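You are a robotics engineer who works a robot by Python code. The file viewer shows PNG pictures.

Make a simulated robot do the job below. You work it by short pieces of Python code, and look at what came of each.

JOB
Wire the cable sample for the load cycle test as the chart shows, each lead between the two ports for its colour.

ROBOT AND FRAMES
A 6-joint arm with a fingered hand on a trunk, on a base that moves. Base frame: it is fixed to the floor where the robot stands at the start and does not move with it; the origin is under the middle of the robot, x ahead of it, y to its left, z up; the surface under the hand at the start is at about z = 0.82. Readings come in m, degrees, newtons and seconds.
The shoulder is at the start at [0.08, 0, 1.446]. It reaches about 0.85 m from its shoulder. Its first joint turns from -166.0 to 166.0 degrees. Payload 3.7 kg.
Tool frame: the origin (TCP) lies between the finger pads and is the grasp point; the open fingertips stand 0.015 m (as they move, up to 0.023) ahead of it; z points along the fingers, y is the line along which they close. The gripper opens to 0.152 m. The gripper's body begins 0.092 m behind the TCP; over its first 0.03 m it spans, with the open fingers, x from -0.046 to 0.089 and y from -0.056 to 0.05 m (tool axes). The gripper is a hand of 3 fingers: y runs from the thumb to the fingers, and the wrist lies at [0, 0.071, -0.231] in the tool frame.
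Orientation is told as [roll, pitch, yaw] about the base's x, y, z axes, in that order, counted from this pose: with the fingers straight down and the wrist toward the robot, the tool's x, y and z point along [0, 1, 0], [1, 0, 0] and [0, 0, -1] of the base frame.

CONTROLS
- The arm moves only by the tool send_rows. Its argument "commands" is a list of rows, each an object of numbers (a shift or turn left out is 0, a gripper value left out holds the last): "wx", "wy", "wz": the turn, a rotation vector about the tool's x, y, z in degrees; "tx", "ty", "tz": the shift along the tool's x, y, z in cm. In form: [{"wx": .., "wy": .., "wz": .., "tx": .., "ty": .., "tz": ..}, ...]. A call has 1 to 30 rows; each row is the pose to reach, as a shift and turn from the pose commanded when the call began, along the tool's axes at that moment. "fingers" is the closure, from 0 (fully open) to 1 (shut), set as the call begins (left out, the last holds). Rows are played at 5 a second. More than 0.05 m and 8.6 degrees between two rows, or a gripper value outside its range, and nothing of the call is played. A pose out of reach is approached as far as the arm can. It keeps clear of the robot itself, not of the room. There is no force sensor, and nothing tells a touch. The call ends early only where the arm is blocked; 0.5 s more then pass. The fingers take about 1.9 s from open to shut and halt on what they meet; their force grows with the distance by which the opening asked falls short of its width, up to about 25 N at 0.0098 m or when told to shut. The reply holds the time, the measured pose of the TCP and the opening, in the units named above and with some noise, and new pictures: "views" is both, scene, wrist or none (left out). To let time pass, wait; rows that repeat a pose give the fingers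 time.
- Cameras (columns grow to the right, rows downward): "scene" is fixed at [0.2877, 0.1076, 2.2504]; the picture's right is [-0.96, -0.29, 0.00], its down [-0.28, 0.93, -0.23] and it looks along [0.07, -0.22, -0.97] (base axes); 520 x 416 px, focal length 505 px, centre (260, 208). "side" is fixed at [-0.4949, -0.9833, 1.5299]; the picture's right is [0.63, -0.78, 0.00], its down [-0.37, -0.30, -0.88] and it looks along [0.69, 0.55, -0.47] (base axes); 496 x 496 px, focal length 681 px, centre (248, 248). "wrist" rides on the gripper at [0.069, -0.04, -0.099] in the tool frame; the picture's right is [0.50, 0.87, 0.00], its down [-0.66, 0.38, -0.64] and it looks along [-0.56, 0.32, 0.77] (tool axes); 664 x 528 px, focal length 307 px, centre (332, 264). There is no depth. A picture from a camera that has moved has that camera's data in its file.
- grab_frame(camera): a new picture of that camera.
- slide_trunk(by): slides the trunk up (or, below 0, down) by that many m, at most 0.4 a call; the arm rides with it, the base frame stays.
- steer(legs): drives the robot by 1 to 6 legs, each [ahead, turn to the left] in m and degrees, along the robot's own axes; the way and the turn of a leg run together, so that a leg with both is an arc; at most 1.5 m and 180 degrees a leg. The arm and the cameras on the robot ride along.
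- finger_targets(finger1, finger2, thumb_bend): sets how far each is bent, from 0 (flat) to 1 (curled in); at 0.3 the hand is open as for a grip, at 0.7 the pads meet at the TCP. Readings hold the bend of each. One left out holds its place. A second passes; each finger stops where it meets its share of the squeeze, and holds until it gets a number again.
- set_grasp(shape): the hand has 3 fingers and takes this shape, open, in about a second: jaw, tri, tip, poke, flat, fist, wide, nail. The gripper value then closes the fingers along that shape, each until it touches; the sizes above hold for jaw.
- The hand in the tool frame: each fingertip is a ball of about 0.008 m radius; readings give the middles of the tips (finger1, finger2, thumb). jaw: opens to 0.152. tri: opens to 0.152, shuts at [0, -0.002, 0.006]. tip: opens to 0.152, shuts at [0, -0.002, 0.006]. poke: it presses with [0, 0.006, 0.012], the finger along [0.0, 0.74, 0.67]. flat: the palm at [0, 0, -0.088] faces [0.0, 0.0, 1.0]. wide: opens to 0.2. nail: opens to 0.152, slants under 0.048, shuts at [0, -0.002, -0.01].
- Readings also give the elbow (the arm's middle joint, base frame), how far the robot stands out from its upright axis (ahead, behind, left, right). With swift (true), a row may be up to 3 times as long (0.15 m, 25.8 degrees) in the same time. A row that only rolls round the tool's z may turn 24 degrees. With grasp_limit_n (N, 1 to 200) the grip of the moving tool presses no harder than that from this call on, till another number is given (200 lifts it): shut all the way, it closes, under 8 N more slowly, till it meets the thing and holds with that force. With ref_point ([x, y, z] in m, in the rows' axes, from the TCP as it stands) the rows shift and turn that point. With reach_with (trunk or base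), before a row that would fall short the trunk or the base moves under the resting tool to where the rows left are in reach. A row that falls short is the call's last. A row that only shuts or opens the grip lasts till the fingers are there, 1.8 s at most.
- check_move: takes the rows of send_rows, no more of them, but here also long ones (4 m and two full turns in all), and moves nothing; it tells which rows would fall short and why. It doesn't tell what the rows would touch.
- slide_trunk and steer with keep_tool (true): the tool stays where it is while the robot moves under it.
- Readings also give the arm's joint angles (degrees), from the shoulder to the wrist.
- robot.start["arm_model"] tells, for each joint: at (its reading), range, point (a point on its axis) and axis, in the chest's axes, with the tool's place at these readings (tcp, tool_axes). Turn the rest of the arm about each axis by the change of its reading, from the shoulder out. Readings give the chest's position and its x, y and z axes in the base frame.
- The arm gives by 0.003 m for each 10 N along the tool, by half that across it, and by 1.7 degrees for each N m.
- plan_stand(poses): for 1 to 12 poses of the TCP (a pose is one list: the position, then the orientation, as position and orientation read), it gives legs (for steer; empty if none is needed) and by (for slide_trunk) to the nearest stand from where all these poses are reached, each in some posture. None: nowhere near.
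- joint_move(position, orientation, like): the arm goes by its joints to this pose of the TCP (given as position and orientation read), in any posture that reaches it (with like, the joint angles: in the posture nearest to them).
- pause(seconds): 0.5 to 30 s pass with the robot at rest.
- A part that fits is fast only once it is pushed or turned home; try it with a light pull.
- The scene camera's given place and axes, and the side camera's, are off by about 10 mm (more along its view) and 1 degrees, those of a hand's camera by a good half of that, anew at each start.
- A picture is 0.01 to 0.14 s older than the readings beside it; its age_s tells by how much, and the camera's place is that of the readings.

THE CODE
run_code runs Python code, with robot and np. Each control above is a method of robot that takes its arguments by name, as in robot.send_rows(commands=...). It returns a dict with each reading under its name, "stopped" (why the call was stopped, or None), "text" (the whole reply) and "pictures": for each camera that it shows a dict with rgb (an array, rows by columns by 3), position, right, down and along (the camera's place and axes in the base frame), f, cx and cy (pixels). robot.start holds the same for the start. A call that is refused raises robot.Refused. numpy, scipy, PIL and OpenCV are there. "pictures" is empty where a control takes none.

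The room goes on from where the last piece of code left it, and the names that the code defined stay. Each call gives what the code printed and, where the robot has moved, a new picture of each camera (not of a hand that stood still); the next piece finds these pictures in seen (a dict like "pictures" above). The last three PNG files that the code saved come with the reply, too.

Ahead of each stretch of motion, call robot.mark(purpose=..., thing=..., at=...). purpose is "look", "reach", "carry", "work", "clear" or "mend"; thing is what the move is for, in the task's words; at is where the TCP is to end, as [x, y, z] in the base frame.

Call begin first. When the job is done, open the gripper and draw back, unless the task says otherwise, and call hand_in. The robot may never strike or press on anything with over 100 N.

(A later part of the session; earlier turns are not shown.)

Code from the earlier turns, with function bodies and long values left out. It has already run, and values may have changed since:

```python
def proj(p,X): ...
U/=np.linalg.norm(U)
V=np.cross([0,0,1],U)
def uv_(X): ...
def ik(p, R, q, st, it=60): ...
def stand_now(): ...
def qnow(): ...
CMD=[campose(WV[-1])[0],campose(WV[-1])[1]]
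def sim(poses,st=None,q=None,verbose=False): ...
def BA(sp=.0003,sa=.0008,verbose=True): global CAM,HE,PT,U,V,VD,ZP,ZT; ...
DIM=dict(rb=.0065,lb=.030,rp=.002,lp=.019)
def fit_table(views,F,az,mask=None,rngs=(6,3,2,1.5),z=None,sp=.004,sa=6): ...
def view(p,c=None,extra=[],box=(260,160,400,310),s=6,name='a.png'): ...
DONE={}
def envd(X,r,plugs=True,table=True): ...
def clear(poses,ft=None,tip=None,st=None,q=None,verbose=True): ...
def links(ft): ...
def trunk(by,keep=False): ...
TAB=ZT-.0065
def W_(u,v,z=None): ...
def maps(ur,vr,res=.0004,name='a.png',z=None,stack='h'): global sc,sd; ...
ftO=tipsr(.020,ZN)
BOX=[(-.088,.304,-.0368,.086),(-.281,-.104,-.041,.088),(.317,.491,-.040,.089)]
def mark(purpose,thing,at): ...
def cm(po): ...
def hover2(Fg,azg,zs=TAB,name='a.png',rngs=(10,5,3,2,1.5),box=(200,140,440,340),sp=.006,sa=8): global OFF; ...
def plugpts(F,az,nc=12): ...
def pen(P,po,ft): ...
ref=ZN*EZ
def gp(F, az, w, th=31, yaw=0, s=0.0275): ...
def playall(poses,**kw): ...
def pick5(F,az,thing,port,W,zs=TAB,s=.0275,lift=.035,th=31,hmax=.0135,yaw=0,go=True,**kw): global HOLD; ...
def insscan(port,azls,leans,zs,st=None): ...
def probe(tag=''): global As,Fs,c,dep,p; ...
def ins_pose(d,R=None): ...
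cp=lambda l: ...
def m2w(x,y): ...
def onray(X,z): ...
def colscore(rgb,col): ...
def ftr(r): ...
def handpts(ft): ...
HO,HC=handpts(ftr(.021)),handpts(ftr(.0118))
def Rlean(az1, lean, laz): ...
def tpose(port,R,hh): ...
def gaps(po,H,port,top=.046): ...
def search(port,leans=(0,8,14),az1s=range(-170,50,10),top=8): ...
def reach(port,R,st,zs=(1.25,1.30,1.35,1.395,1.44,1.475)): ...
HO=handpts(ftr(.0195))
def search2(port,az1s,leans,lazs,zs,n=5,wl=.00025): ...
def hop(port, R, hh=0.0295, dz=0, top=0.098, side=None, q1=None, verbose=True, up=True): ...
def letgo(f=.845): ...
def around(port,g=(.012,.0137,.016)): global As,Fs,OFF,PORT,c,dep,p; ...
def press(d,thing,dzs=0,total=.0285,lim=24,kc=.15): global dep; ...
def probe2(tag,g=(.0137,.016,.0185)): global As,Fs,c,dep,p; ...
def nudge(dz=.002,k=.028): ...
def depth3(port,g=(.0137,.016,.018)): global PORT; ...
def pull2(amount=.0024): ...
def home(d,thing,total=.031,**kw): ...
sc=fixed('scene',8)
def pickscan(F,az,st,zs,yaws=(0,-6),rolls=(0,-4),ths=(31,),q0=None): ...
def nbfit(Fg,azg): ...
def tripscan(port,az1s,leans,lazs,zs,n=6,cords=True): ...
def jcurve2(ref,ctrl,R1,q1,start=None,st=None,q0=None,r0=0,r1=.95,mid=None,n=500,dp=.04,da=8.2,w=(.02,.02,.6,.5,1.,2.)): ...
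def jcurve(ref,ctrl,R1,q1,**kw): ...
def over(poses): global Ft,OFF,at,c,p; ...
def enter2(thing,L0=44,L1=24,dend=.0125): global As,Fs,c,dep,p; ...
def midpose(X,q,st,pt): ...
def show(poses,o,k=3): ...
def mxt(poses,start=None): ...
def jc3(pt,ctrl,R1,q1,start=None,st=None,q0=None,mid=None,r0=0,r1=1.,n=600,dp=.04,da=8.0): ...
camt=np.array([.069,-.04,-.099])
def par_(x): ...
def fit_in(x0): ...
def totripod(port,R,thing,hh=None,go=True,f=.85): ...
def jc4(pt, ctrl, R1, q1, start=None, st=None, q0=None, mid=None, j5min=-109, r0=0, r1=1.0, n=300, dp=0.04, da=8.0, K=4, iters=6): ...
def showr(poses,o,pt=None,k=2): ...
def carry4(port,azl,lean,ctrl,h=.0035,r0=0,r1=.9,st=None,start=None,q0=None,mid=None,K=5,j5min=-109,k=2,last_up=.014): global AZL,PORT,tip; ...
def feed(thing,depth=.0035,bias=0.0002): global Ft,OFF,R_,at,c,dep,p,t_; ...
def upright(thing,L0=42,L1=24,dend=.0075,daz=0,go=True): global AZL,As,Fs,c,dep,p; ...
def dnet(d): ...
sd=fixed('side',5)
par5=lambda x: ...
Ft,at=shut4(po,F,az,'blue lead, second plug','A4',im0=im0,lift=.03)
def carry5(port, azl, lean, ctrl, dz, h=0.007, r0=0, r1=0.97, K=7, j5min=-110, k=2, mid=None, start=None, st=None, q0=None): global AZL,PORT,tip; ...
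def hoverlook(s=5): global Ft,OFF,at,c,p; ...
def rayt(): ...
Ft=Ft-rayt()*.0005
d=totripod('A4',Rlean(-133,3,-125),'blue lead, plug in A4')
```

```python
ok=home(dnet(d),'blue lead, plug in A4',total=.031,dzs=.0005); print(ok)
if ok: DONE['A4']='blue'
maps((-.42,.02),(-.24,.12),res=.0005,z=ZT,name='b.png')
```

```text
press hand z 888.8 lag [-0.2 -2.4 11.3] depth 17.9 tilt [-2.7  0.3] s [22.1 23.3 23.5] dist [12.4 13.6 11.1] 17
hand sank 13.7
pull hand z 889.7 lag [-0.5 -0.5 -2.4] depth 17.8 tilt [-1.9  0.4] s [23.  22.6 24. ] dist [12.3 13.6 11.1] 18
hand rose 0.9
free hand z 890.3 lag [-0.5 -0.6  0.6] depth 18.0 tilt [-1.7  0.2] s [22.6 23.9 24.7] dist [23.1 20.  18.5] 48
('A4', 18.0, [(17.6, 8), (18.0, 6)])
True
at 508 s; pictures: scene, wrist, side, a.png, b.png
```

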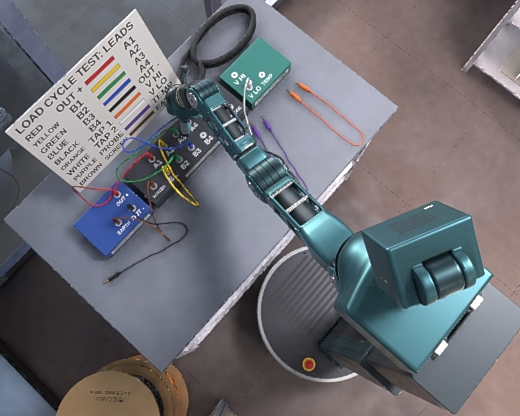

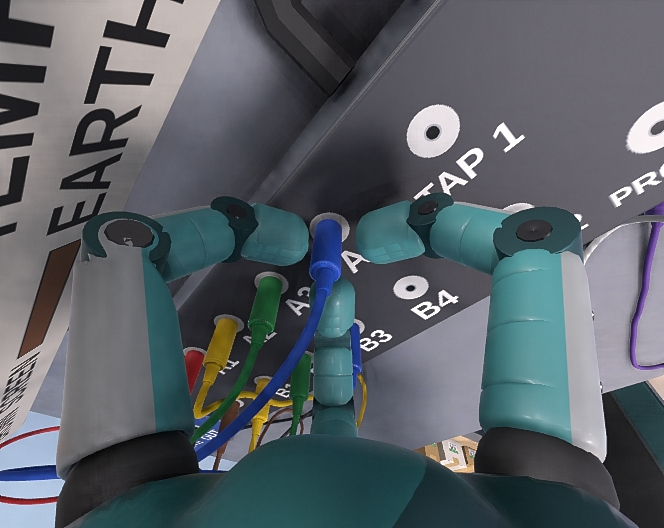

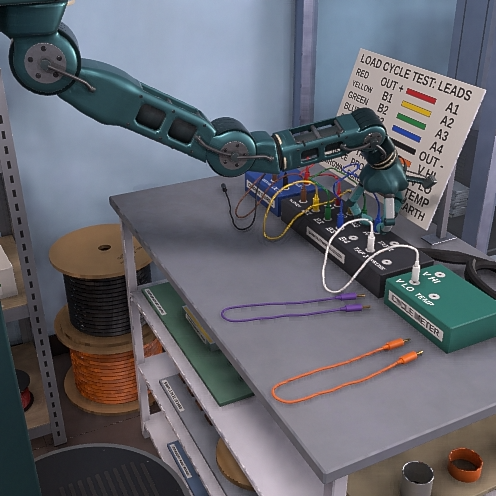

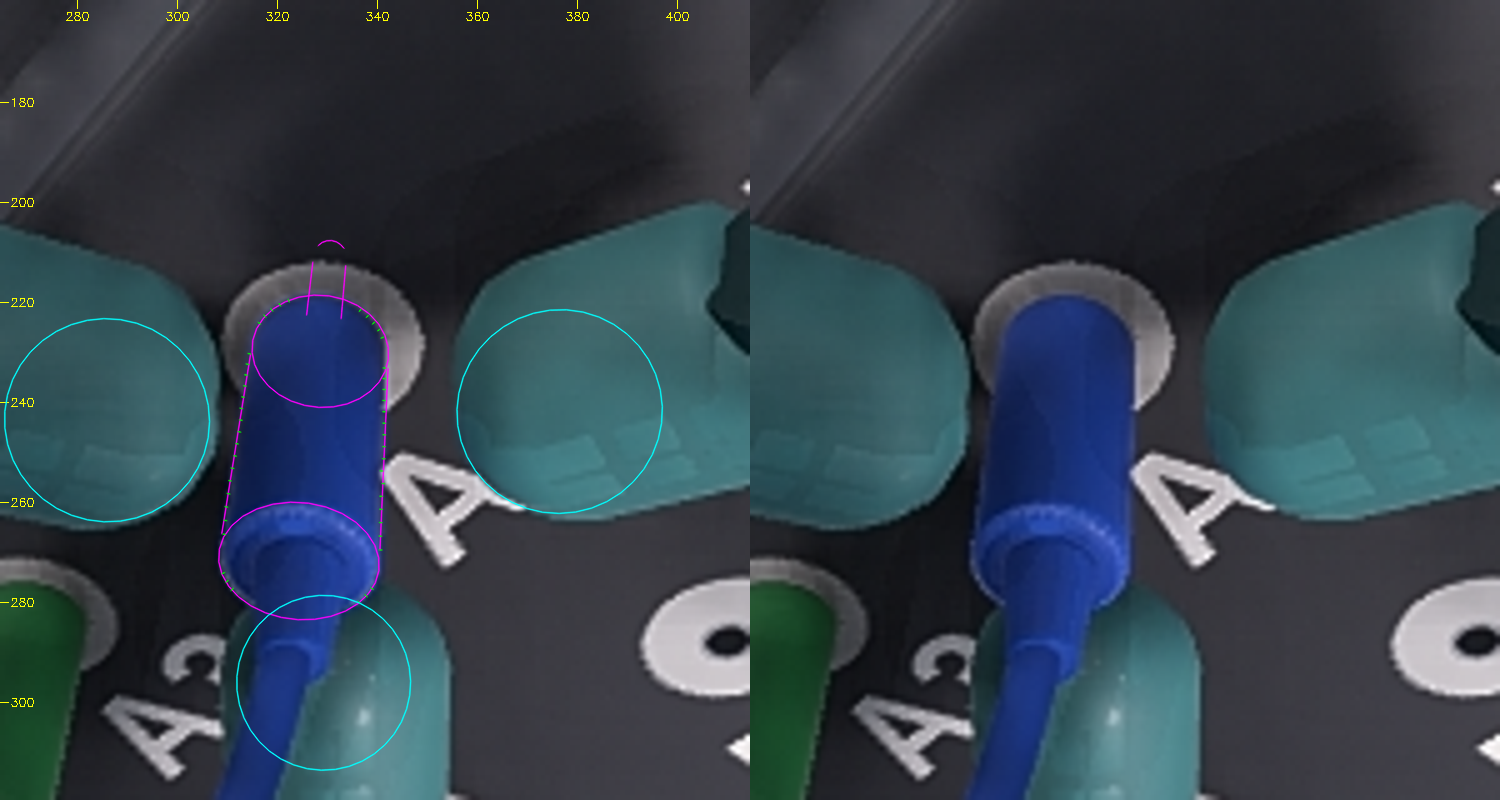

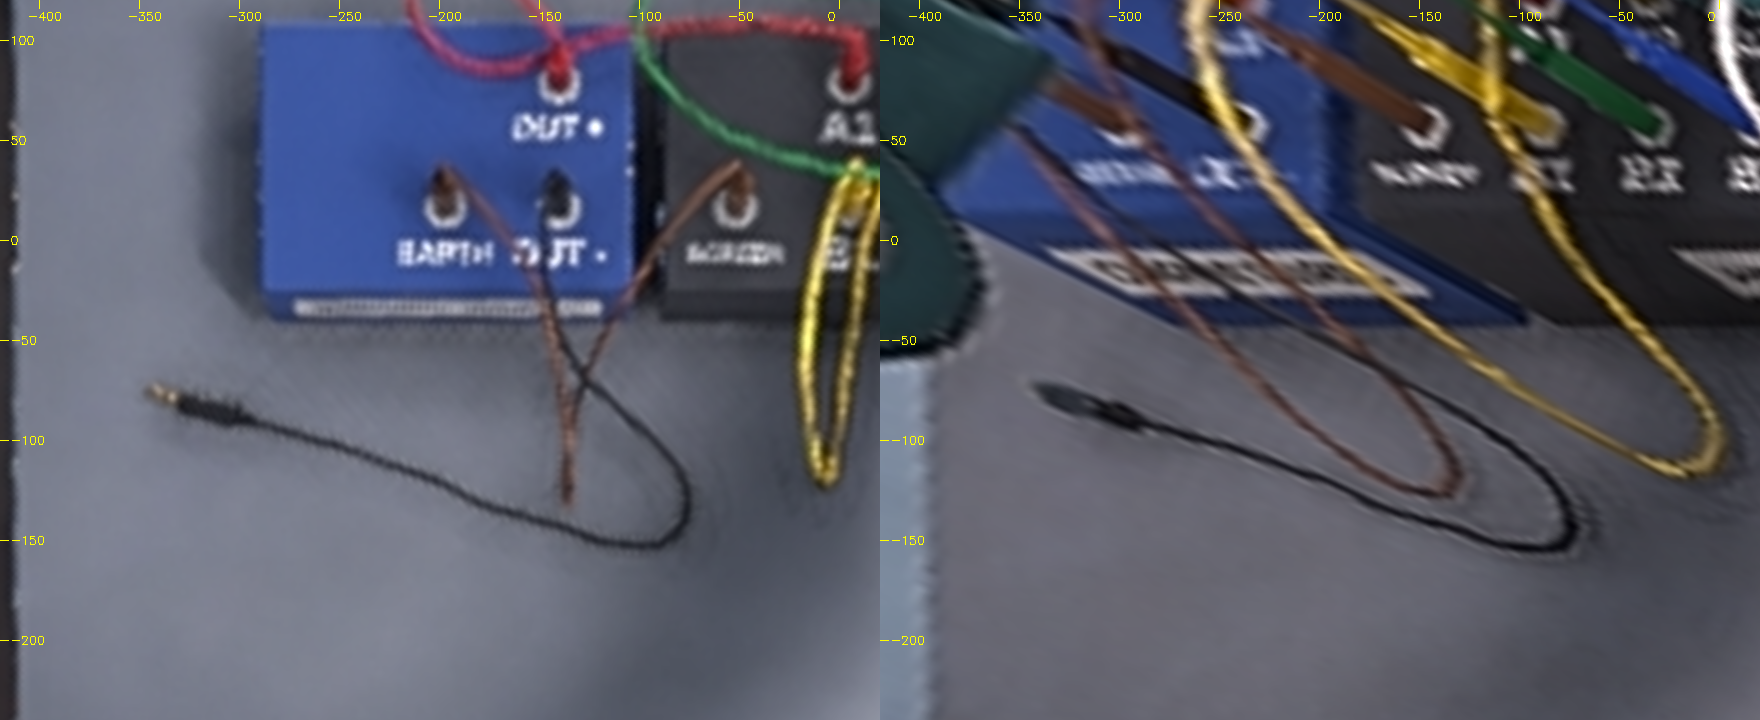

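```python
F_,a_,s_,E_=fit_table([sc,sd],W_(-.329,-.081,ZT),52,rngs=(3,2,1.5)); print(uv_(F_),a_,[len(e) for e in E_])
Fg=W_(-.329,-.081,ZT); azg=52.
pickscan(Fg,azg,stand_now(),(1.20,1.22,1.24,1.26,1.275,1.291,1.31),yaws=(0,-6,6),rolls=(0,-4,4),q0=np.array([-40,45,50,-20,-90,-30.]))
for yaw in (0,-5):
    clear([gp(Fg,azg,(10.5,0,-4),yaw=yaw)],st=stand_now()[:3]+(1.25,),q=np.array([-40,45,50,-20,-90,-30.]))
```

```text
[-0.3285 -0.0791] 46.23198960257485 [75, 48]
0 0 31 ['27/5', '-', '-', '-', '-', '-', '-'] [-29.  56.  20.  26. -97.   1.]
0 -4 31 ['40/2', '34/6', '27/12', '-', '-', '-', '-'] [-30.  56.  21.  25. -94.   2.]
0 4 31 ['-', '-', '-', '-', '-', '-', '-'] [ -28.   57.   20.   28. -101.    1.]
-6 0 31 ['38/3', '32/7', '23/14', '-', '-', '-', '-'] [-29.  55.  21.  29. -95.   7.]
-6 -4 31 ['46/2', '42/5', '37/10', '29/15', '16/23', '-', '-'] [-30.  55.  23.  27. -92.   8.]
-6 4 31 ['25/7', '-', '-', '-', '-', '-', '-'] [-28.  56.  20.  31. -97.   6.]
6 0 31 ['-', '-', '-', '-', '-', '-', '-'] [ -29.   57.   20.   24. -100.   -4.]
6 -4 31 ['31/3', '22/10', '-', '-', '-', '-', '-'] [-29.  56.  20.  22. -97.  -4.]
6 4 31 ['-', '-', '-', '-', '-', '-', '-'] [ -28.   57.   20.   25. -104.   -4.]
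rows 1 ik err 0.0 margin 16.1 at 0 maxdq 0 | [('f2', 'box', -7, 0), ('f3', 'table', -4, 0), ('f2', 'table', 0, 0), ('f1', 'table', 17, 0), ('palm', 'box', 33, 0), ('f1', 'box', 55, 0), ('f2', 'plug EARTH', 56, 0)]
rows 1 ik err 0.0 margin 12.6 at 0 maxdq 0 | [('f3', 'table', -4, 0), ('f2', 'box', -3, 0), ('f2', 'table', 0, 0), ('f1', 'table', 17, 0), ('palm', 'box', 36, 0), ('f1', 'box', 53, 0), ('f2', 'plug EARTH', 56, 0)]
at 508 s; pictures: none, as the robot has not moved
```

```python
print([(x.round(4),y.round(4),r_) for x,y,r_ in links(ftO)[3:6]])
def f2box(po,ft=ftO):
    best=(9,)
    for x,y,r_ in links(ft)[3:6]:
        for s_ in np.linspace(0,1,12):
            X=po[0]+po[1]@(x+(y-x)*s_); d_=envd(X,r_)['box']
            if d_<best[0]: best=(d_,np.r_[uv_(X),X[2]].round(3))
    return round(float(best[0])*1000,1),best[1]
for yaw in (0,-5,-8):
    for roll in (0,-4,-8,4):
        print(yaw,roll,[f2box(gp(Fg,azg,(10.5,l_,roll),yaw=yaw,s=.025))[0] for l_ in (0,5)],f2box(gp(Fg,azg,(10.5,0,roll),yaw=yaw,s=.025))[1])
```

```text
[(array([-0.0312,  0.018 , -0.095 ]), array([-0.0535,  0.0309, -0.047 ]), 0.012), (array([-0.0535,  0.0309, -0.047 ]), array([-0.0371,  0.0214, -0.0155]), 0.009), (array([-0.0379,  0.0219, -0.0155]), array([-0.0192,  0.0111, -0.0093]), 0.0095)]
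0 0 [-9.2, -4.4] [-0.256 -0.044  0.851]
0 -4 [-7.7, -2.9] [-0.257 -0.045  0.855]
0 -8 [-6.0, -1.1] [-0.257 -0.047  0.859]
0 4 [-10.5, -5.6] [-0.256 -0.043  0.848]
-5 0 [-4.8, -0.1] [-0.253 -0.048  0.851]
-5 -4 [-3.4, 1.4] [-0.253 -0.05   0.855]
-5 -8 [-1.7, 3.1] [-0.254 -0.051  0.859]
-5 4 [-6.1, -1.3] [-0.252 -0.047  0.848]
-8 0 [-2.1, 2.6] [-0.251 -0.051  0.851]
-8 -4 [-0.6, 4.0] [-0.251 -0.052  0.855]
-8 -8 [1.1, 5.7] [-0.252 -0.054  0.859]
-8 4 [-3.3, 1.4] [-0.25  -0.05   0.848]
at 508 s; pictures: none, as the robot has not moved
```

```python
Fg=W_(-.329,-.080,ZT); azg=50.; OFF=np.array([.0008,.0015,.0018]); st=stand_now(); dz=-.041
g=cm(gp(Fg,azg,(34+41,9,-4,0),yaw=-6,s=.025)); t0=CMD[0]+CMD[1]@ref; t1=g[0]+g[1]@ref; q1=ik(*g,np.array([-30,50,40,27,-105,8.]),st); print(q1,uv_(t1),t1[2])
ctrl=[t0+[0,0,.04]-V*.001,t0+[0,0,.083]-V*.014,W_(.11,-.04,1.005),W_(-.02,-.14,.995),W_(-.2,-.15,.96),t1+[0,0,.018]-V*.018+U*.025,t1]
poses=jc4(ref,ctrl,g[1],q1[0],r0=.12,r1=.97,da=8.0,K=9,iters=14,dp=.04,j5min=-110)
o,b=clear(poses); print(mxt(poses)); showr(poses,o)
```

```text
(array([ -30.7711,   52.0152,   45.7453,   29.6648, -108.6649,   20.0578]), np.float64(4.797550577390416e-07)) [-0.3147 -0.0924] 0.8986388401049316
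rows 27 ik err 0.0 margin 0.7 at 24 maxdq 15.8 | [('f2', 'plug A4', 5, 0), ('f3', 'plug A4', 6, 0), ('f1', 'plug A4', 10, 0), ('f2', 'box', 20, 26), ('f2', 'plug A3', 21, 0), ('f2', 'plug B3', 22, 0), ('f3', 'chart', 24, 0)]
(np.float64(8.34), np.float64(0.037))
[0.153 0.059] 0.918 [ 12.  52.  51.  18. -66. 156.] tilt 3.0
[0.15  0.044] 0.965 [ 12.  52.  62.  19. -79. 152.] tilt 1.0
[0.141 0.024] 0.982 [ 10.  51.  70.  21. -90. 140.] tilt 6.0
[ 0.126 -0.003] 0.993 [   8.   48.   79.   24. -102.  130.] tilt 11.0
[ 0.101 -0.036] 0.999 [   6.   42.   94.   27. -111.  122.] tilt 15.0
[ 0.068 -0.069] 1.0 [   4.   31.  113.   32. -110.  115.] tilt 24.0
[ 0.019 -0.103] 0.997 [   0.   22.  125.   36. -109.  107.] tilt 32.0
[-0.04  -0.129] 0.989 [  -6.   17.  129.   39. -109.   98.] tilt 37.0
[-0.104 -0.141] 0.978 [ -15.   16.  127.   39. -109.   88.] tilt 40.0
[-0.165 -0.142] 0.963 [ -22.   19.  119.   37. -110.   76.] tilt 41.0
[-0.221 -0.133] 0.945 [ -27.   23.  107.   36. -109.   62.] tilt 43.0
[-0.264 -0.119] 0.927 [ -29.   30.   92.   34. -111.   47.] tilt 40.0
[-0.291 -0.107] 0.914 [ -30.   41.   71.   32. -114.   32.] tilt 34.0
[-0.315 -0.092] 0.899 [ -31.   52.   46.   30. -109.   20.] tilt 31.0
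at 508 s; pictures: none, as the robot has not moved
```

```python
ctrl=[t0+[0,0,.04]-V*.001,t0+[0,0,.083]-V*.014,W_(.11,-.04,1.005),W_(-.02,-.14,.992),W_(-.2,-.15,.945),t1+[0,0,.010]-V*.018+U*.03,t1]
poses=jc4(ref,ctrl,g[1],q1[0],r0=.12,r1=1.,da=7.9,K=17,iters=14,dp=.04,j5min=-109.5)
o,b=clear(poses); print(mxt(poses)); showr(poses,o,k=3)
assert o[:,7].min()>2 and mxt(poses)[0]<8.55
mark('reach','black lead, loose plug',poses[-1][0]+[0,0,dz]); playall(poses); trunk(dz)
F,az,p,c=hover2(Fg,azg,rngs=(14,10,5,3,2,1.5)); print(qnow(),stand_now())
```

```text
rows 27 ik err 0.0 margin 5.2 at 25 maxdq 14.6 | [('f2', 'plug A4', 5, 0), ('f3', 'plug A4', 6, 0), ('f1', 'plug A4', 10, 0), ('f2', 'box', 20, 26), ('f2', 'plug A3', 21, 0), ('f2', 'plug B3', 22, 0), ('f3', 'chart', 24, 0)]
(np.float64(7.93), np.float64(0.037))
[0.153 0.059] 0.918 [ 12.  52.  51.  18. -66. 156.] tilt 3.0
[0.146 0.035] 0.975 [ 11.  52.  65.  20. -85. 146.] tilt 3.0
[ 0.126 -0.004] 0.993 [   8.   47.   80.   23. -101.  131.] tilt 11.0
[ 0.085 -0.053] 0.999 [   5.   35.  105.   29. -110.  120.] tilt 19.0
[ 0.016 -0.105] 0.994 [  -1.   22.  125.   35. -109.  109.] tilt 31.0
[-0.075 -0.137] 0.976 [ -12.   16.  128.   36. -109.   95.] tilt 36.0
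[-0.166 -0.141] 0.952 [ -23.   19.  117.   35. -109.   79.] tilt 38.0
[-0.243 -0.126] 0.925 [ -29.   27.   97.   33. -109.   58.] tilt 38.0
[-0.299 -0.101] 0.904 [ -31.   40.   70.   32. -110.   33.] tilt 36.0
hover err [1.8 0.6 1.9] [0.05 0.01 0.06] h [49.8 34.2 32.4] r [20.6 20.4 20.4] z [-10.5  -9.9 -10.2] 0
plug [0.7313 0.1179 0.8268] [-0.3298 -0.079 ] 48.5 n 62 good 48 moved [1.2 0.3 0. ]
[ -30.7   52.2   46.    29.7 -109.1   20.2] (0.0618, -0.0156, -23.9, 1.2502)
at 515 s; pictures: scene, wrist, side, a.png
```

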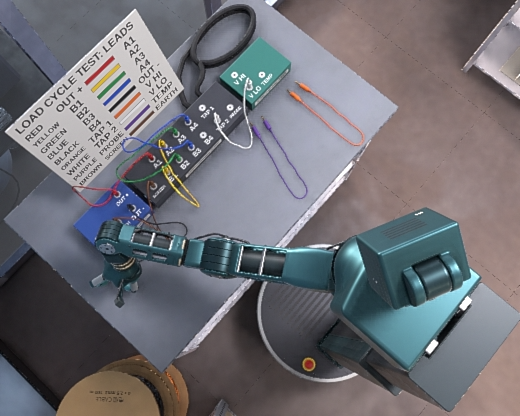

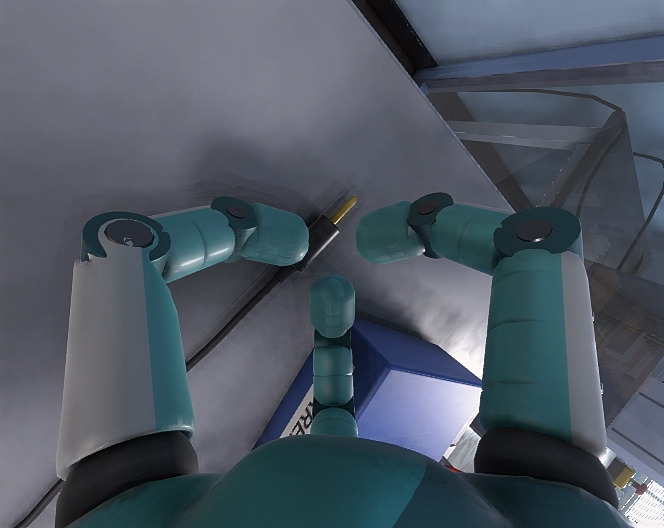

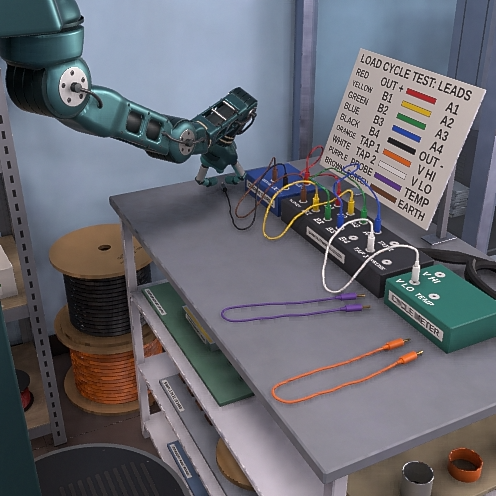

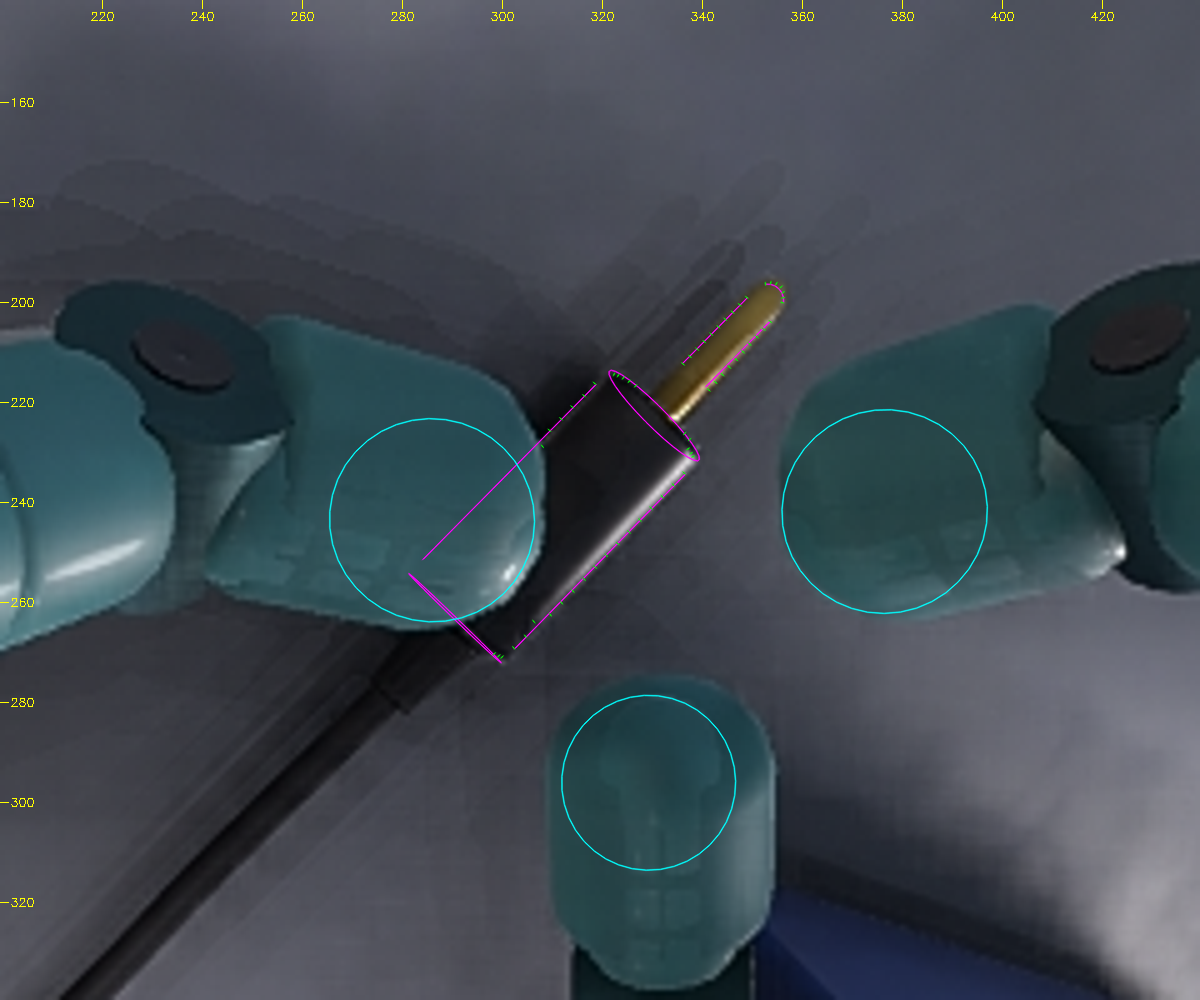

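```python
print(BOX); b=min(BOX,key=lambda b:b[0])
def seg(A,B): return proj(c,np.linspace(A,B,30))
E_=[seg(W_(b[0],b[2],TAB),W_(b[0],b[2],ZP)),seg(W_(b[0],b[2],ZP),W_(b[0]+.06,b[2],ZP)),seg(W_(b[0],b[2],TAB),W_(b[0]+.1,b[2],TAB)),seg(W_(b[0],b[2],ZP),W_(b[0],b[2]+.1,ZP)),seg(W_(b[0],b[2],TAB),W_(b[0],b[2]+.1,TAB))]
view(p,extra=[(e,(255,255,0)) for e in E_],box=(240,280,500,460),s=5,name='a.png')
P0=plugpts(F,az)
for w in [(24,8,-4),(19,6.5,-4),(15,5.5,-4),(12,5,-3.5),(10.7,5,-3)]:
    po=gp(F,az,w,yaw=-5,s=.025); d_,n_=pen(P0,po,ftO); print(w,'box',f2box(po)[0],'own',round(d_*1000,1),n_.round(2))
```

```text
[(-0.088, 0.304, -0.0368, 0.086), (-0.281, -0.104, -0.041, 0.088), (0.317, 0.491, -0.04, 0.089)]
(24, 8, -4) box 6.8 own 4.6 [-0.46  0.33 -0.82]
(19, 6.5, -4) box 5.4 own 1.6 [-0.58  0.44 -0.69]
(15, 5.5, -4) box 4.5 own -0.0 [-0.67  0.52 -0.53]
(12, 5, -3.5) box 3.8 own -0.9 [-0.72  0.57 -0.39]
(10.7, 5, -3) box 3.6 own -1.4 [-0.77  0.6  -0.23]
at 515 s; pictures: a.png
```

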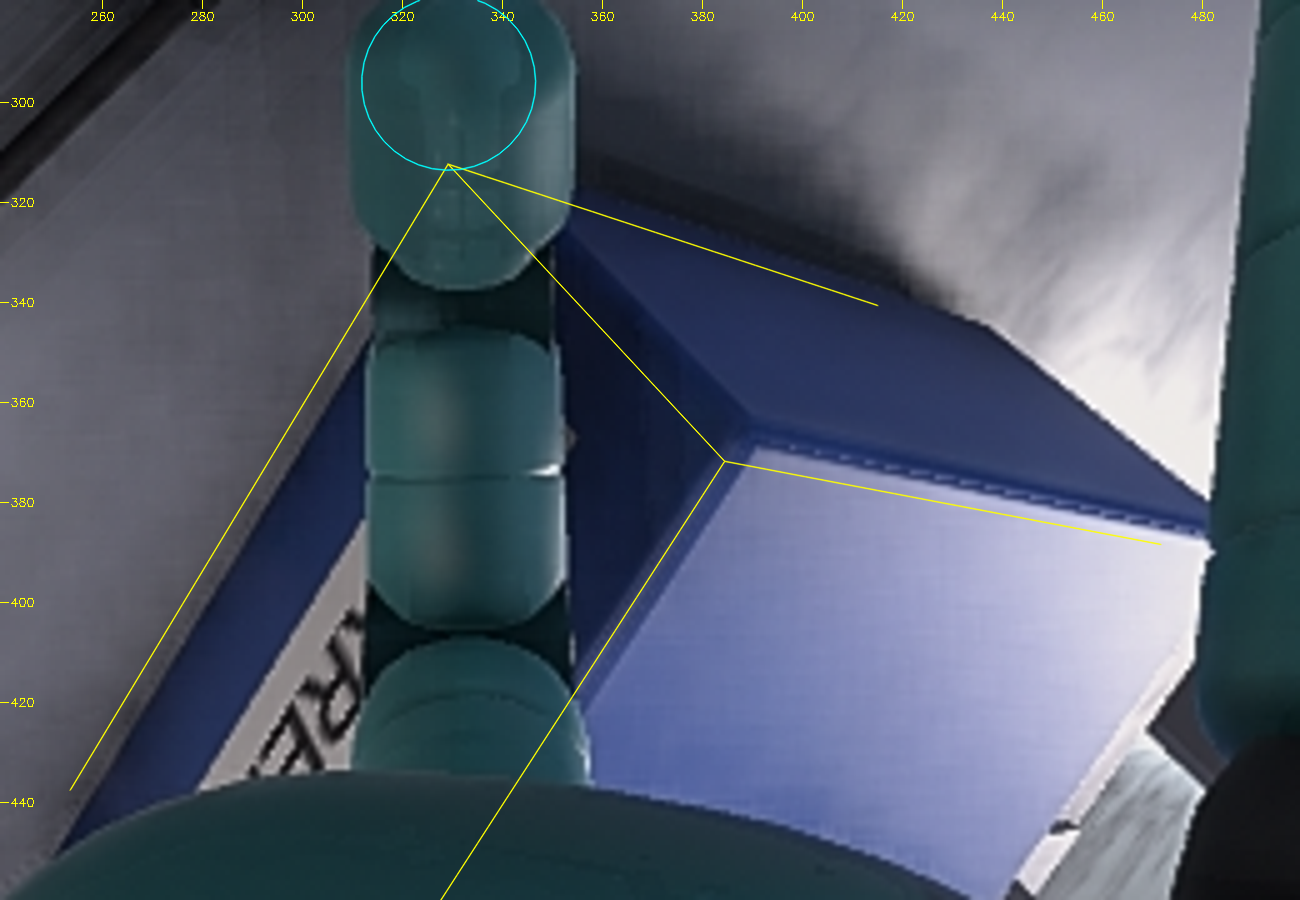

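```python
W=[(25,6,-4),(17.5,4,-4),(12.5,3,-3.5),(10.7,2.5,-3)]
print(sim([cm(gp(F,az,w,yaw=-5,s=.026)) for w in W]).round(0),[f2box(gp(F,az,w,yaw=-5,s=.026))[0] for w in W])
Ft,at=pick5(F,az,'black lead, loose plug','B4',W,lift=.025,yaw=-5,s=.026,klat=0.)
```

```text
[[ -31.   52.   43.   29. -107.   19.    0.    8.]
 [ -30.   53.   41.   29. -105.   18.    0.   10.]
 [ -30.   54.   38.   29. -103.   17.    0.   12.]
 [ -30.   54.   36.   29. -102.   16.    0.   13.]] [5.2, 3.4, 2.3, 1.6]
rows 4 ik err 0.0 margin 8.5 at 0 maxdq 3.0 | [('f3', 'table', -5, 3), ('f2', 'table', -2, 3), ('f2', 'box', 3, 3), ('f1', 'table', 15, 3), ('palm', 'box', 38, 3), ('f1', 'box', 55, 3), ('palm', 'table', 55, 3)]
down err [0.1 0.8 2.4] [0.18 0.25 0.09] h [26.9 10.9  9.9] r [20.6 20.4 20.4] z [-10.5  -9.9 -10.2] 0
down phi 59.3 yaw -5.1 s 27.2 d 4.3 lat 3.0 57
shift 0.7 -3.2
shut err [-0.1  0.3  2.7] [0.29 0.27 0.26] h [22.  11.1  9.9] r [12.6 14.9 15. ] z [-11.5 -10.1 -10.4] 0
shut phi 59.0 yaw -1.0 s 26.3 d 4.2 lat 0.1
lift err [0.8 0.2 1.9] [0.2  0.12 0.1 ] h [47.3 35.3 34.5] r [12.8 14.9 13.6] z [-12.7 -10.1 -10.3] 0
hand F [13.1 -0.6  6.4] tip [29.4 -1.1 15.6] n 51 good 34
lift phi 60.8 yaw -1.7 s 26.0 d 4.6 lat -0.5
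at 518 s; pictures: scene, wrist, side, a.png
```

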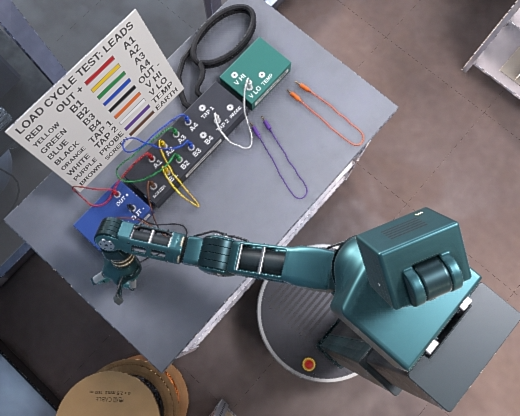

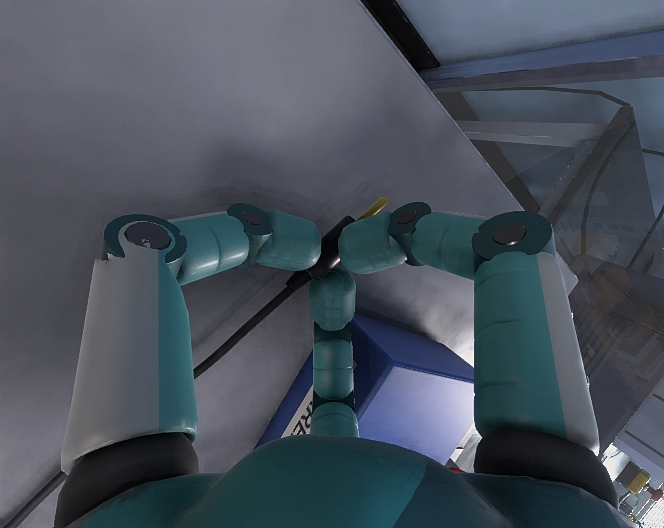

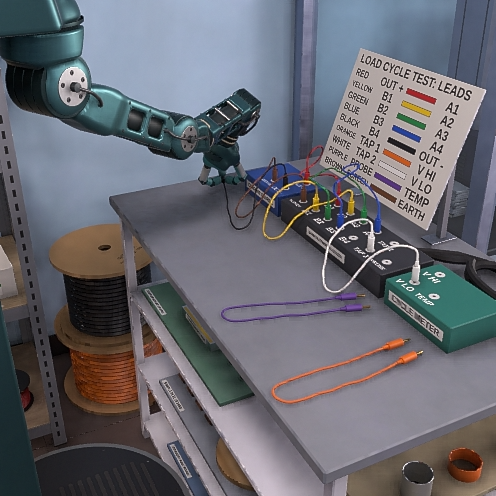

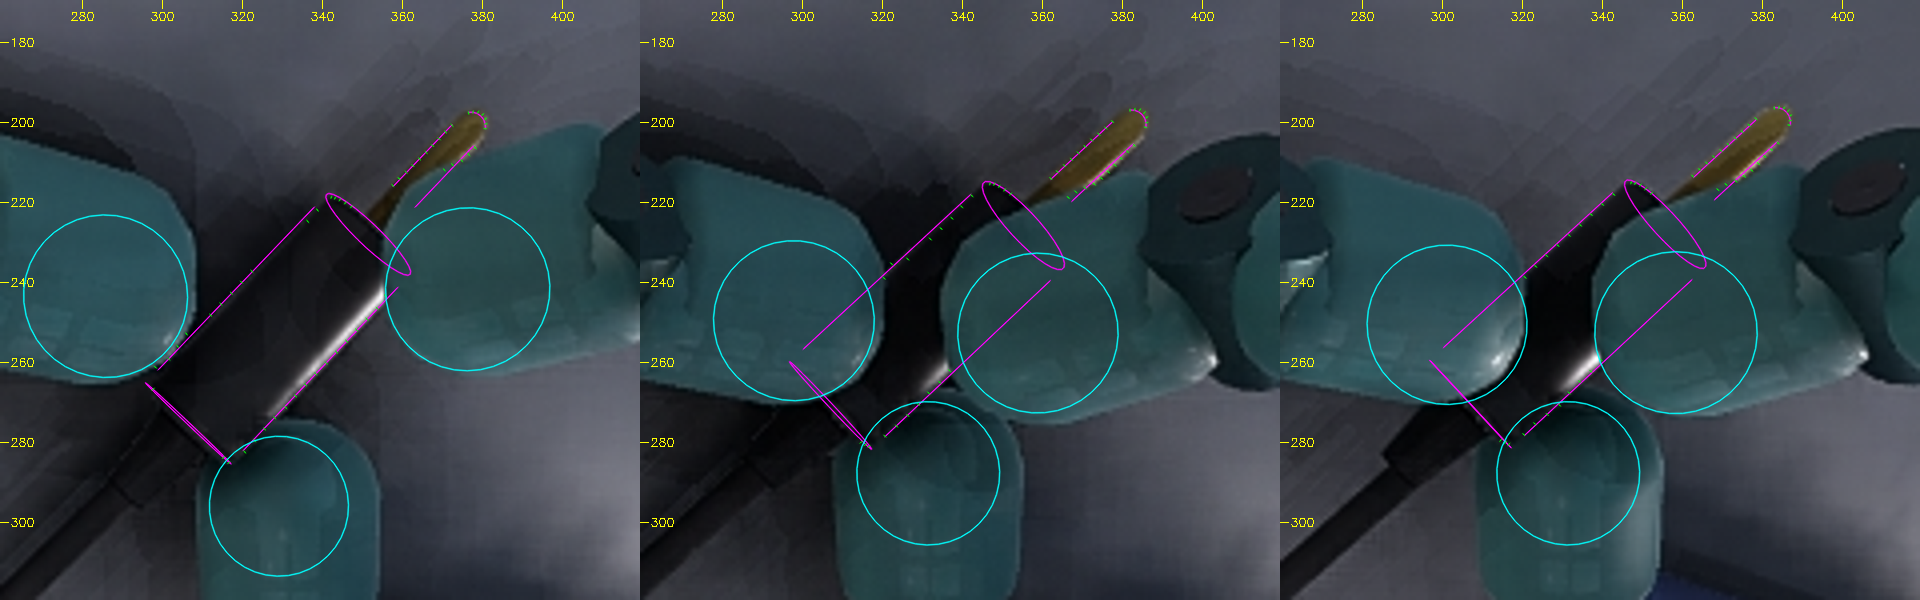

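```python
insscan('B4',(-125,-130,-135,-140,-145,-150,-155),(42,),(1.25,1.30,1.35,1.39,1.43))
tripscan('B4',range(-164,-85,7),(0,3,5),(-180,-135,-122,-90),(1.25,1.30,1.35,1.39,1.43),n=10,cords=False)
```

```text
1.25 42 -125: ok j3 61 j6 158 pl -5 f1 ch 85 | -130: ok j3 68 j6 163 pl 1 f1 ch 87 | -135: ok j3 73 j6 168 pl 6 f1 ch 89 | -140: ok j3 79 j6 173 pl 11 f1 ch 90 | -145: ok j3 83 j6 178 pl 12 f3 ch 93 | -150: ok j3 87 j6 184 pl 11 f2 ch 95 | -155: ok j3 91 j6 189 pl 9 f2 ch 96
1.3 42 -125: ok j3 51 j6 151 pl -5 f1 ch 85 | -130: ok j3 59 j6 157 pl 1 f1 ch 87 | -135: ok j3 65 j6 162 pl 6 f1 ch 89 | -140: ok j3 71 j6 168 pl 11 f1 ch 90 | -145: ok j3 75 j6 174 pl 12 f3 ch 93 | -150: ok j3 80 j6 180 pl 11 f2 ch 95 | -155: ok j3 84 j6 186 pl 9 f2 ch 96
1.35 42 -125: ok j3 34 j6 143 pl -5 f1 ch 85 | -130: ok j3 45 j6 149 pl 1 f1 ch 87 | -135: ok j3 53 j6 156 pl 6 f1 ch 89 | -140: ok j3 60 j6 162 pl 11 f1 ch 90 | -145: ok j3 65 j6 168 pl 12 f3 ch 93 | -150: ok j3 70 j6 175 pl 11 f2 ch 95 | -155: ok j3 74 j6 182 pl 9 f2 ch 96
1.39 42 -125: XX j3 -17 j6 106 pl -5 f1 ch 85 | -130: ok j3 23 j6 142 pl 1 f1 ch 87 | -135: ok j3 39 j6 149 pl 6 f1 ch 89 | -140: ok j3 48 j6 155 pl 11 f1 ch 90 | -145: ok j3 54 j6 163 pl 12 f3 ch 93 | -150: ok j3 60 j6 170 pl 11 f2 ch 95 | -155: ok j3 65 j6 178 pl 9 f2 ch 96
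1.43 42 -125: XX j3 21 j6 118 pl -5 f1 ch 85 | -130: XX j3 -9 j6 105 pl 1 f1 ch 87 | -135: XX j3 15 j6 139 pl 6 f1 ch 89 | -140: ok j3 24 j6 147 pl 11 f1 ch 90 | -145: ok j3 38 j6 155 pl 12 f3 ch 93 | -150: ok j3 46 j6 163 pl 11 f2 ch 95 | -155: ok j3 52 j6 172 pl 9 f2 ch 96
B4 (1.25, 1.3, 1.35, 1.39, 1.43)
   7.0 (-87, 0, 0, 11, 'B3', 42, 'A2', 55) [11, 17, 23, -1, -99]
   6.2 (-94, 0, 0, 6, 'TAP2', 44, 'A2', 56) [13, 19, 26, 13, -99]
   6.1 (-87, 3, -180, 11, 'B3', 44, 'A2', 61) [12, 17, 24, 12, -99]
   6.1 (-87, 3, -135, 11, 'B3', 45, 'A2', 57) [12, 17, 23, -99, -99]
   6.1 (-87, 3, -122, 11, 'B3', 44, 'A2', 56) [11, 17, 21, -99, -99]
   6.1 (-87, 3, -90, 11, 'B3', 44, 'A2', 52) [11, 17, 16, -99, -99]
   5.5 (-87, 5, -180, 10, 'TAP2', 45, 'A2', 65) [12, 18, 24, 16, -99]
   5.5 (-87, 5, -135, 10, 'TAP2', 46, 'A2', 59) [12, 18, 22, -99, -99]
   5.5 (-87, 5, -122, 11, 'TAP2', 46, 'A2', 56) [12, 17, 19, -99, -99]
   5.5 (-87, 5, -90, 12, 'B3', 45, 'A2', 50) [11, 17, 10, -99, -99]
at 518 s; pictures: none, as the robot has not moved
```

```python
insscan('B4',(-80,-85,-90,-95,-100,-105),(36,42),(1.15,1.20,1.25))
for az1 in range(-190,-70,6):
    row=[]
    for lean,laz in [(0,0),(4,az1),(4,az1+120),(4,az1-120),(4,az1+180),(7,az1-60),(7,az1+60)]:
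        R=Rlean(az1,lean,laz); G=[gaps(tpose('B4',R,h_),HO,'B4') for h_ in (.038,.024)]+[gaps(tpose('B4',R,.022),HC,'B4')]
        row.append('%3d/%3d/%3d %-4s'%(G[0][0]*1000,G[1][0]*1000,G[2][0]*1000,G[1][1]))
    print(az1,' | '.join(row),reach('B4',Rlean(az1,0,0),stand_now(),(1.25,1.35,1.42)))
```

```text
1.15 36 -80: XX j3 26 j6 125 pl 10 f3 ch 19 | -85: XX j3 3 j6 122 pl 8 f1 ch 23 | -90: XX j3 -6 j6 121 pl 3 f1 ch 27 | -95: ok j3 29 j6 136 pl -2 f1 ch 31 | -100: ok j3 42 j6 142 pl -7 f1 ch 37 | -105: ok j3 51 j6 149 pl -11 f1 ch 45
1.15 42 -80: XX j3 21 j6 125 pl 14 f1 ch 11 | -85: XX j3 0 j6 128 pl 9 f1 ch 15 | -90: XX j3 -6 j6 119 pl 4 f1 ch 20 | -95: XX j3 -17 j6 124 pl -1 f1 ch 26 | -100: ok j3 26 j6 142 pl -6 f1 ch 34 | -105: ok j3 42 j6 148 pl -11 f1 ch 43
1.2 36 -80: XX j3 19 j6 118 pl 10 f3 ch 19 | -85: XX j3 22 j6 121 pl 8 f1 ch 23 | -90: XX j3 0 j6 113 pl 3 f1 ch 27 | -95: XX j3 -12 j6 121 pl -2 f1 ch 31 | -100: ok j3 35 j6 137 pl -7 f1 ch 37 | -105: ok j3 45 j6 142 pl -11 f1 ch 45
1.2 42 -80: XX j3 17 j6 119 pl 14 f1 ch 11 | -85: XX j3 19 j6 122 pl 9 f1 ch 15 | -90: XX j3 17 j6 125 pl 4 f1 ch 20 | -95: XX j3 28 j6 130 pl -1 f1 ch 26 | -100: XX j3 14 j6 137 pl -6 f1 ch 34 | -105: ok j3 32 j6 142 pl -11 f1 ch 43
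1.25 36 -80: XX j3 17 j6 113 pl 10 f3 ch 19 | -85: XX j3 19 j6 116 pl 8 f1 ch 23 | -90: XX j3 20 j6 119 pl 3 f1 ch 27 | -95: XX j3 17 j6 123 pl -2 f1 ch 31 | -100: XX j3 -13 j6 122 pl -7 f1 ch 37 | -105: ok j3 35 j6 136 pl -11 f1 ch 45
1.25 42 -80: XX j3 15 j6 114 pl 14 f1 ch 11 | -85: XX j3 17 j6 116 pl 9 f1 ch 15 | -90: XX j3 18 j6 119 pl 4 f1 ch 20 | -95: XX j3 17 j6 122 pl -1 f1 ch 26 | -100: XX j3 24 j6 129 pl -6 f1 ch 34 | -105: XX j3 -22 j6 120 pl -11 f1 ch 43
-190   1/ -1/  0 B3   |   0/ -2/  0 B3   |   1/ -1/  1 B3   |   0/ -1/ -1 B3   |   0/ -1/  0 B3   |   0/ -2/ -2 B3   |   1/ -1/  1 B3   [19, 31, 17]
-184  -3/ -6/ -3 B3   |  -3/ -6/ -4 B3   |  -2/ -5/ -2 B3   |  -3/ -6/ -5 B3   |  -2/ -5/ -4 B3   |  -4/ -7/ -6 B3   |  -2/ -5/ -2 B3   [19, 24, 21]
-178  -7/ -9/ -8 B3   |  -6/ -9/ -8 B3   |  -6/ -8/ -6 B3   |  -7/ -9/ -8 B3   |  -7/ -9/ -7 B3   |  -8/ -9/ -9 B3   |  -4/ -8/ -5 B3   [-33, -39, -47]
-172  -8/ -9/ -9 B3   |  -6/ -9/ -7 B3   |  -6/ -9/ -8 B3   |  -8/ -9/ -9 B3   |  -8/ -9/ -9 B3   |  -8/ -9/ -8 B3   |  -5/ -9/ -6 B3   [-27, -32, -38]
-166  -4/ -7/ -5 B3   |  -3/ -6/ -3 B3   |  -4/ -6/ -6 B3   |  -4/ -7/ -6 B3   |  -5/ -8/ -6 B3   |  -3/ -6/ -5 B3   |  -2/ -5/ -3 B3   [-21, -24, -29]
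-160   0/ -3/ -1 B3   |   0/ -2/  0 B3   |   0/ -3/ -1 B3   |  -1/ -3/ -2 B3   |   0/ -3/ -2 B3   |   0/ -2/  0 B3   |   0/ -2/  0 B3   [-15, -17, -19]
-154   3/  0/ -1 A4   |   4/  0/  1 A4   |   0/ -2/ -4 A4   |   2/ -1/ -1 A4   |   1/ -3/ -4 A4   |   3/  1/  3 B3   |   2/  0/ -1 A4   [-9, -9, -9]
-148   0/ -5/ -4 A4   |   2/ -3/ -1 A4   |  -2/ -7/ -8 A4   |   2/ -5/ -2 A4   |  -1/ -6/ -6 A4   |   4/  0/  2 A4   |  -1/ -5/ -6 A4   [-3, -2, -1]
-142   0/ -5/ -4 A4   |   1/ -5/ -2 A4   |  -2/ -8/ -8 A4   |   2/ -4/ -2 A4   |   0/ -5/ -6 A4   |   4/  0/  2 A4   |  -2/ -7/ -8 A4   [1, 3, 5]
-136   2/ -2/ -2 A4   |   3/ -2/ -1 A4   |   0/ -3/ -5 A4   |   4/  0/  0 A4   |   1/ -1/ -3 A4   |   5/  1/  3 A4   |   0/ -6/ -8 A4   [6, 9, 13]
-130   5/  2/  1 A4   |   5/  1/  1 A4   |   4/  1/  0 A4   |   7/  4/  4 A4   |   5/  2/  2 A4   |   6/  4/  4 TAP2 |   2/  0/ -3 A4   [11, 16, 20]
-124   3/  0/ -1 TAP2 |   0/ -2/ -4 TAP2 |   3/ -1/ -1 TAP2 |   4/  0/  1 TAP2 |   5/  0/  1 TAP2 |   2/  0/ -1 TAP2 |   0/ -5/ -7 TAP2 [16, 22, 22]
-118   0/ -5/ -4 TAP2 |  -2/ -7/ -8 TAP2 |   2/ -5/ -2 TAP2 |   2/ -3/ -1 TAP2 |   3/ -3/  0 TAP2 |  -1/ -5/ -6 TAP2 |  -2/ -7/ -8 TAP2 [20, 28, 18]
-112   0/ -5/ -4 TAP2 |  -2/ -8/ -8 TAP2 |   2/ -4/ -2 TAP2 |   1/ -5/ -2 TAP2 |   2/ -3/  0 TAP2 |  -2/ -7/ -8 TAP2 |  -1/ -6/ -7 TAP2 [19, 32, 14]
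-106   2/ -2/ -2 TAP2 |   0/ -3/ -5 TAP2 |   4/  0/  0 TAP2 |   3/ -2/ -1 TAP2 |   4/  0/  0 TAP2 |   0/ -6/ -8 TAP2 |   1/ -1/ -2 TAP2 [17, 30, 7]
-100   5/  2/  1 TAP2 |   4/  1/  0 TAP2 |   7/  1/  4 A3   |   6/  1/  1 TAP2 |   7/  3/  4 TAP2 |   2/  0/ -3 TAP2 |   5/  1/  3 A3   [15, 28, -99]
-94  10/  7/  6 TAP2 |   9/  6/  5 TAP2 |  11/  5/  8 A3   |  10/  7/  5 TAP2 |  11/  8/  8 A3   |   7/  4/  2 TAP2 |   9/  3/  6 A3   [13, 26, -99]
-88  12/ 11/ 12 B3   |  12/ 11/ 11 TAP2 |  12/ 10/ 12 A3   |  13/ 11/ 10 B3   |  12/ 11/ 11 B3   |  12/  9/  8 TAP2 |  12/  7/ 10 A3   [11, 24, -99]
-82   9/  7/  8 B3   |   9/  7/  9 B3   |   8/  7/  7 B3   |   9/  7/  7 B3   |   8/  7/  7 B3   |  10/  7/  9 B3   |   8/  7/  9 B3   [9, 18, -99]
-76   5/  2/  3 B3   |   6/  3/  5 B3   |   3/  2/  3 B3   |   5/  2/  3 B3   |   4/  2/  2 B3   |   6/  3/  5 B3   |   4/  3/  4 B3   [7, 11, -99]
at 518 s; pictures: none, as the robot has not moved
```

```python
best=[]
for az1 in (-134,-132,-130,-128):
  for lean in (3,5):
    for laz in range(60,240,20):
        R=Rlean(az1,lean,laz); G=[gaps(tpose('B4',R,h_),HO,'B4') for h_ in (.038,.025)]+[gaps(tpose('B4',R,.023),HC,'B4')]
        best.append((round(min(g_[0] for g_ in G)*1000,1),az1,lean,laz))
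print(sorted(best)[::-1][:10])
OFF=np.array([.0008,.0015,.0018]); st=stand_now(); dz=.08; st2=st[:3]+(st[3]+dz,); start=(CMD[0]+[0,0,dz],CMD[1]); x0=start[0]+start[1]@(Ft+at*DIM['lp']); print(uv_(x0),x0[2])
poses,o=carry4('B4',-139,42,[W_(-.30,-.105,.955),W_(-.18,-.15,1.0),W_(-.02,-.15,1.015),W_(.10,-.09,.99),W_(.142,-.03,.945)],r0=0,r1=.94,K=15,h=.005,j5min=-110,st=st2,start=start,q0=qnow(),k=3)
```

```text
[(np.float64(5.1), -130, 5, 140), (np.float64(5.1), -130, 5, 120), (np.float64(4.8), -128, 5, 100), (np.float64(4.7), -128, 5, 80), (np.float64(4.7), -130, 5, 160), (np.float64(4.7), -130, 5, 100), (np.float64(4.6), -128, 5, 120), (np.float64(4.4), -128, 5, 60), (np.float64(4.3), -130, 5, 80), (np.float64(4.1), -128, 5, 140)]
[-0.3487 -0.0735] 0.9300305990830313
rows 27 ik err 0.0 margin 4.3 at 1 maxdq 18.1 | [('tip', 'box', 3, 26), ('f1', 'plug TAP2', 10, 26), ('f1', 'box', 15, 26), ('f3', 'plug A4', 17, 26), ('f2', 'plug B3', 20, 26), ('f3', 'plug B3', 35, 26), ('palm', 'plug TAP2', 35, 26)]
(np.float64(8.1), np.float64(0.031)) (10, 'f1', 'TAP2', 26)
[-0.341 -0.078] 0.934 plug az 42.0 el 3.0 [ -30.   48.   55.   32. -110.   25.]
[-0.28  -0.109] 0.961 plug az 20.0 el 12.0 [ -28.   26.   97.   40. -110.   51.]
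[-0.193 -0.137] 0.989 plug az -3.0 el 10.0 [ -20.   15.  120.   48. -109.   75.]
[-0.096 -0.147] 1.006 plug az -24.0 el 1.0 [  -6.   12.  131.   57. -110.   96.]
[-0.007 -0.135] 1.007 plug az -43.0 el -11.0 [   6.   14.  131.   60. -109.  113.]
[ 0.067 -0.103] 0.994 plug az -62.0 el -25.0 [  13.   24.  117.   56. -110.  127.]
[ 0.112 -0.068] 0.973 plug az -82.0 el -39.0 [  18.   30.  101.   53. -100.  137.]
[ 0.135 -0.036] 0.944 plug az -102.0 el -52.0 [ 22.  32.  87.  52. -85. 146.]
[ 0.148 -0.01 ] 0.907 plug az -128.0 el -67.0 [ 25.  32.  74.  55. -68. 155.]
at 518 s; pictures: none, as the robot has not moved
```

```python
mark('carry','black lead, loose plug to B4',poses[-1][0]); trunk(dz); over(poses); print(stand_now(),qnow())
```

```text
over err [-1.4  2.3  2.3] [-0.18  0.37 -0.08] h [ 95.2 104.  104.5] r [ 9.7 13.6 13.6] z [-12.3  -9.5 -10.3] 6
hand F [13.1 -1.1  8.4] tip [29.2 -2.  17.9] n 49 good 42
tip-hole mm [-0.6  1.2  4. ] axis [-0.231 -0.205 -0.951] [('B3', 18), ('B4', 56), ('TAP2', 46), ('A2', 16), ('A3', 31), ('A4', 42)] [0.1 0.1 0.2]
phi 59.6 yaw -2.9 s 26.3 d 5.8 lat -0.1
(0.0618, -0.0156, -23.9, 1.3293) [ 26.5  32.5  65.9  58.4 -60.5 154.3]
at 526 s; pictures: scene, wrist, side, a.png
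```

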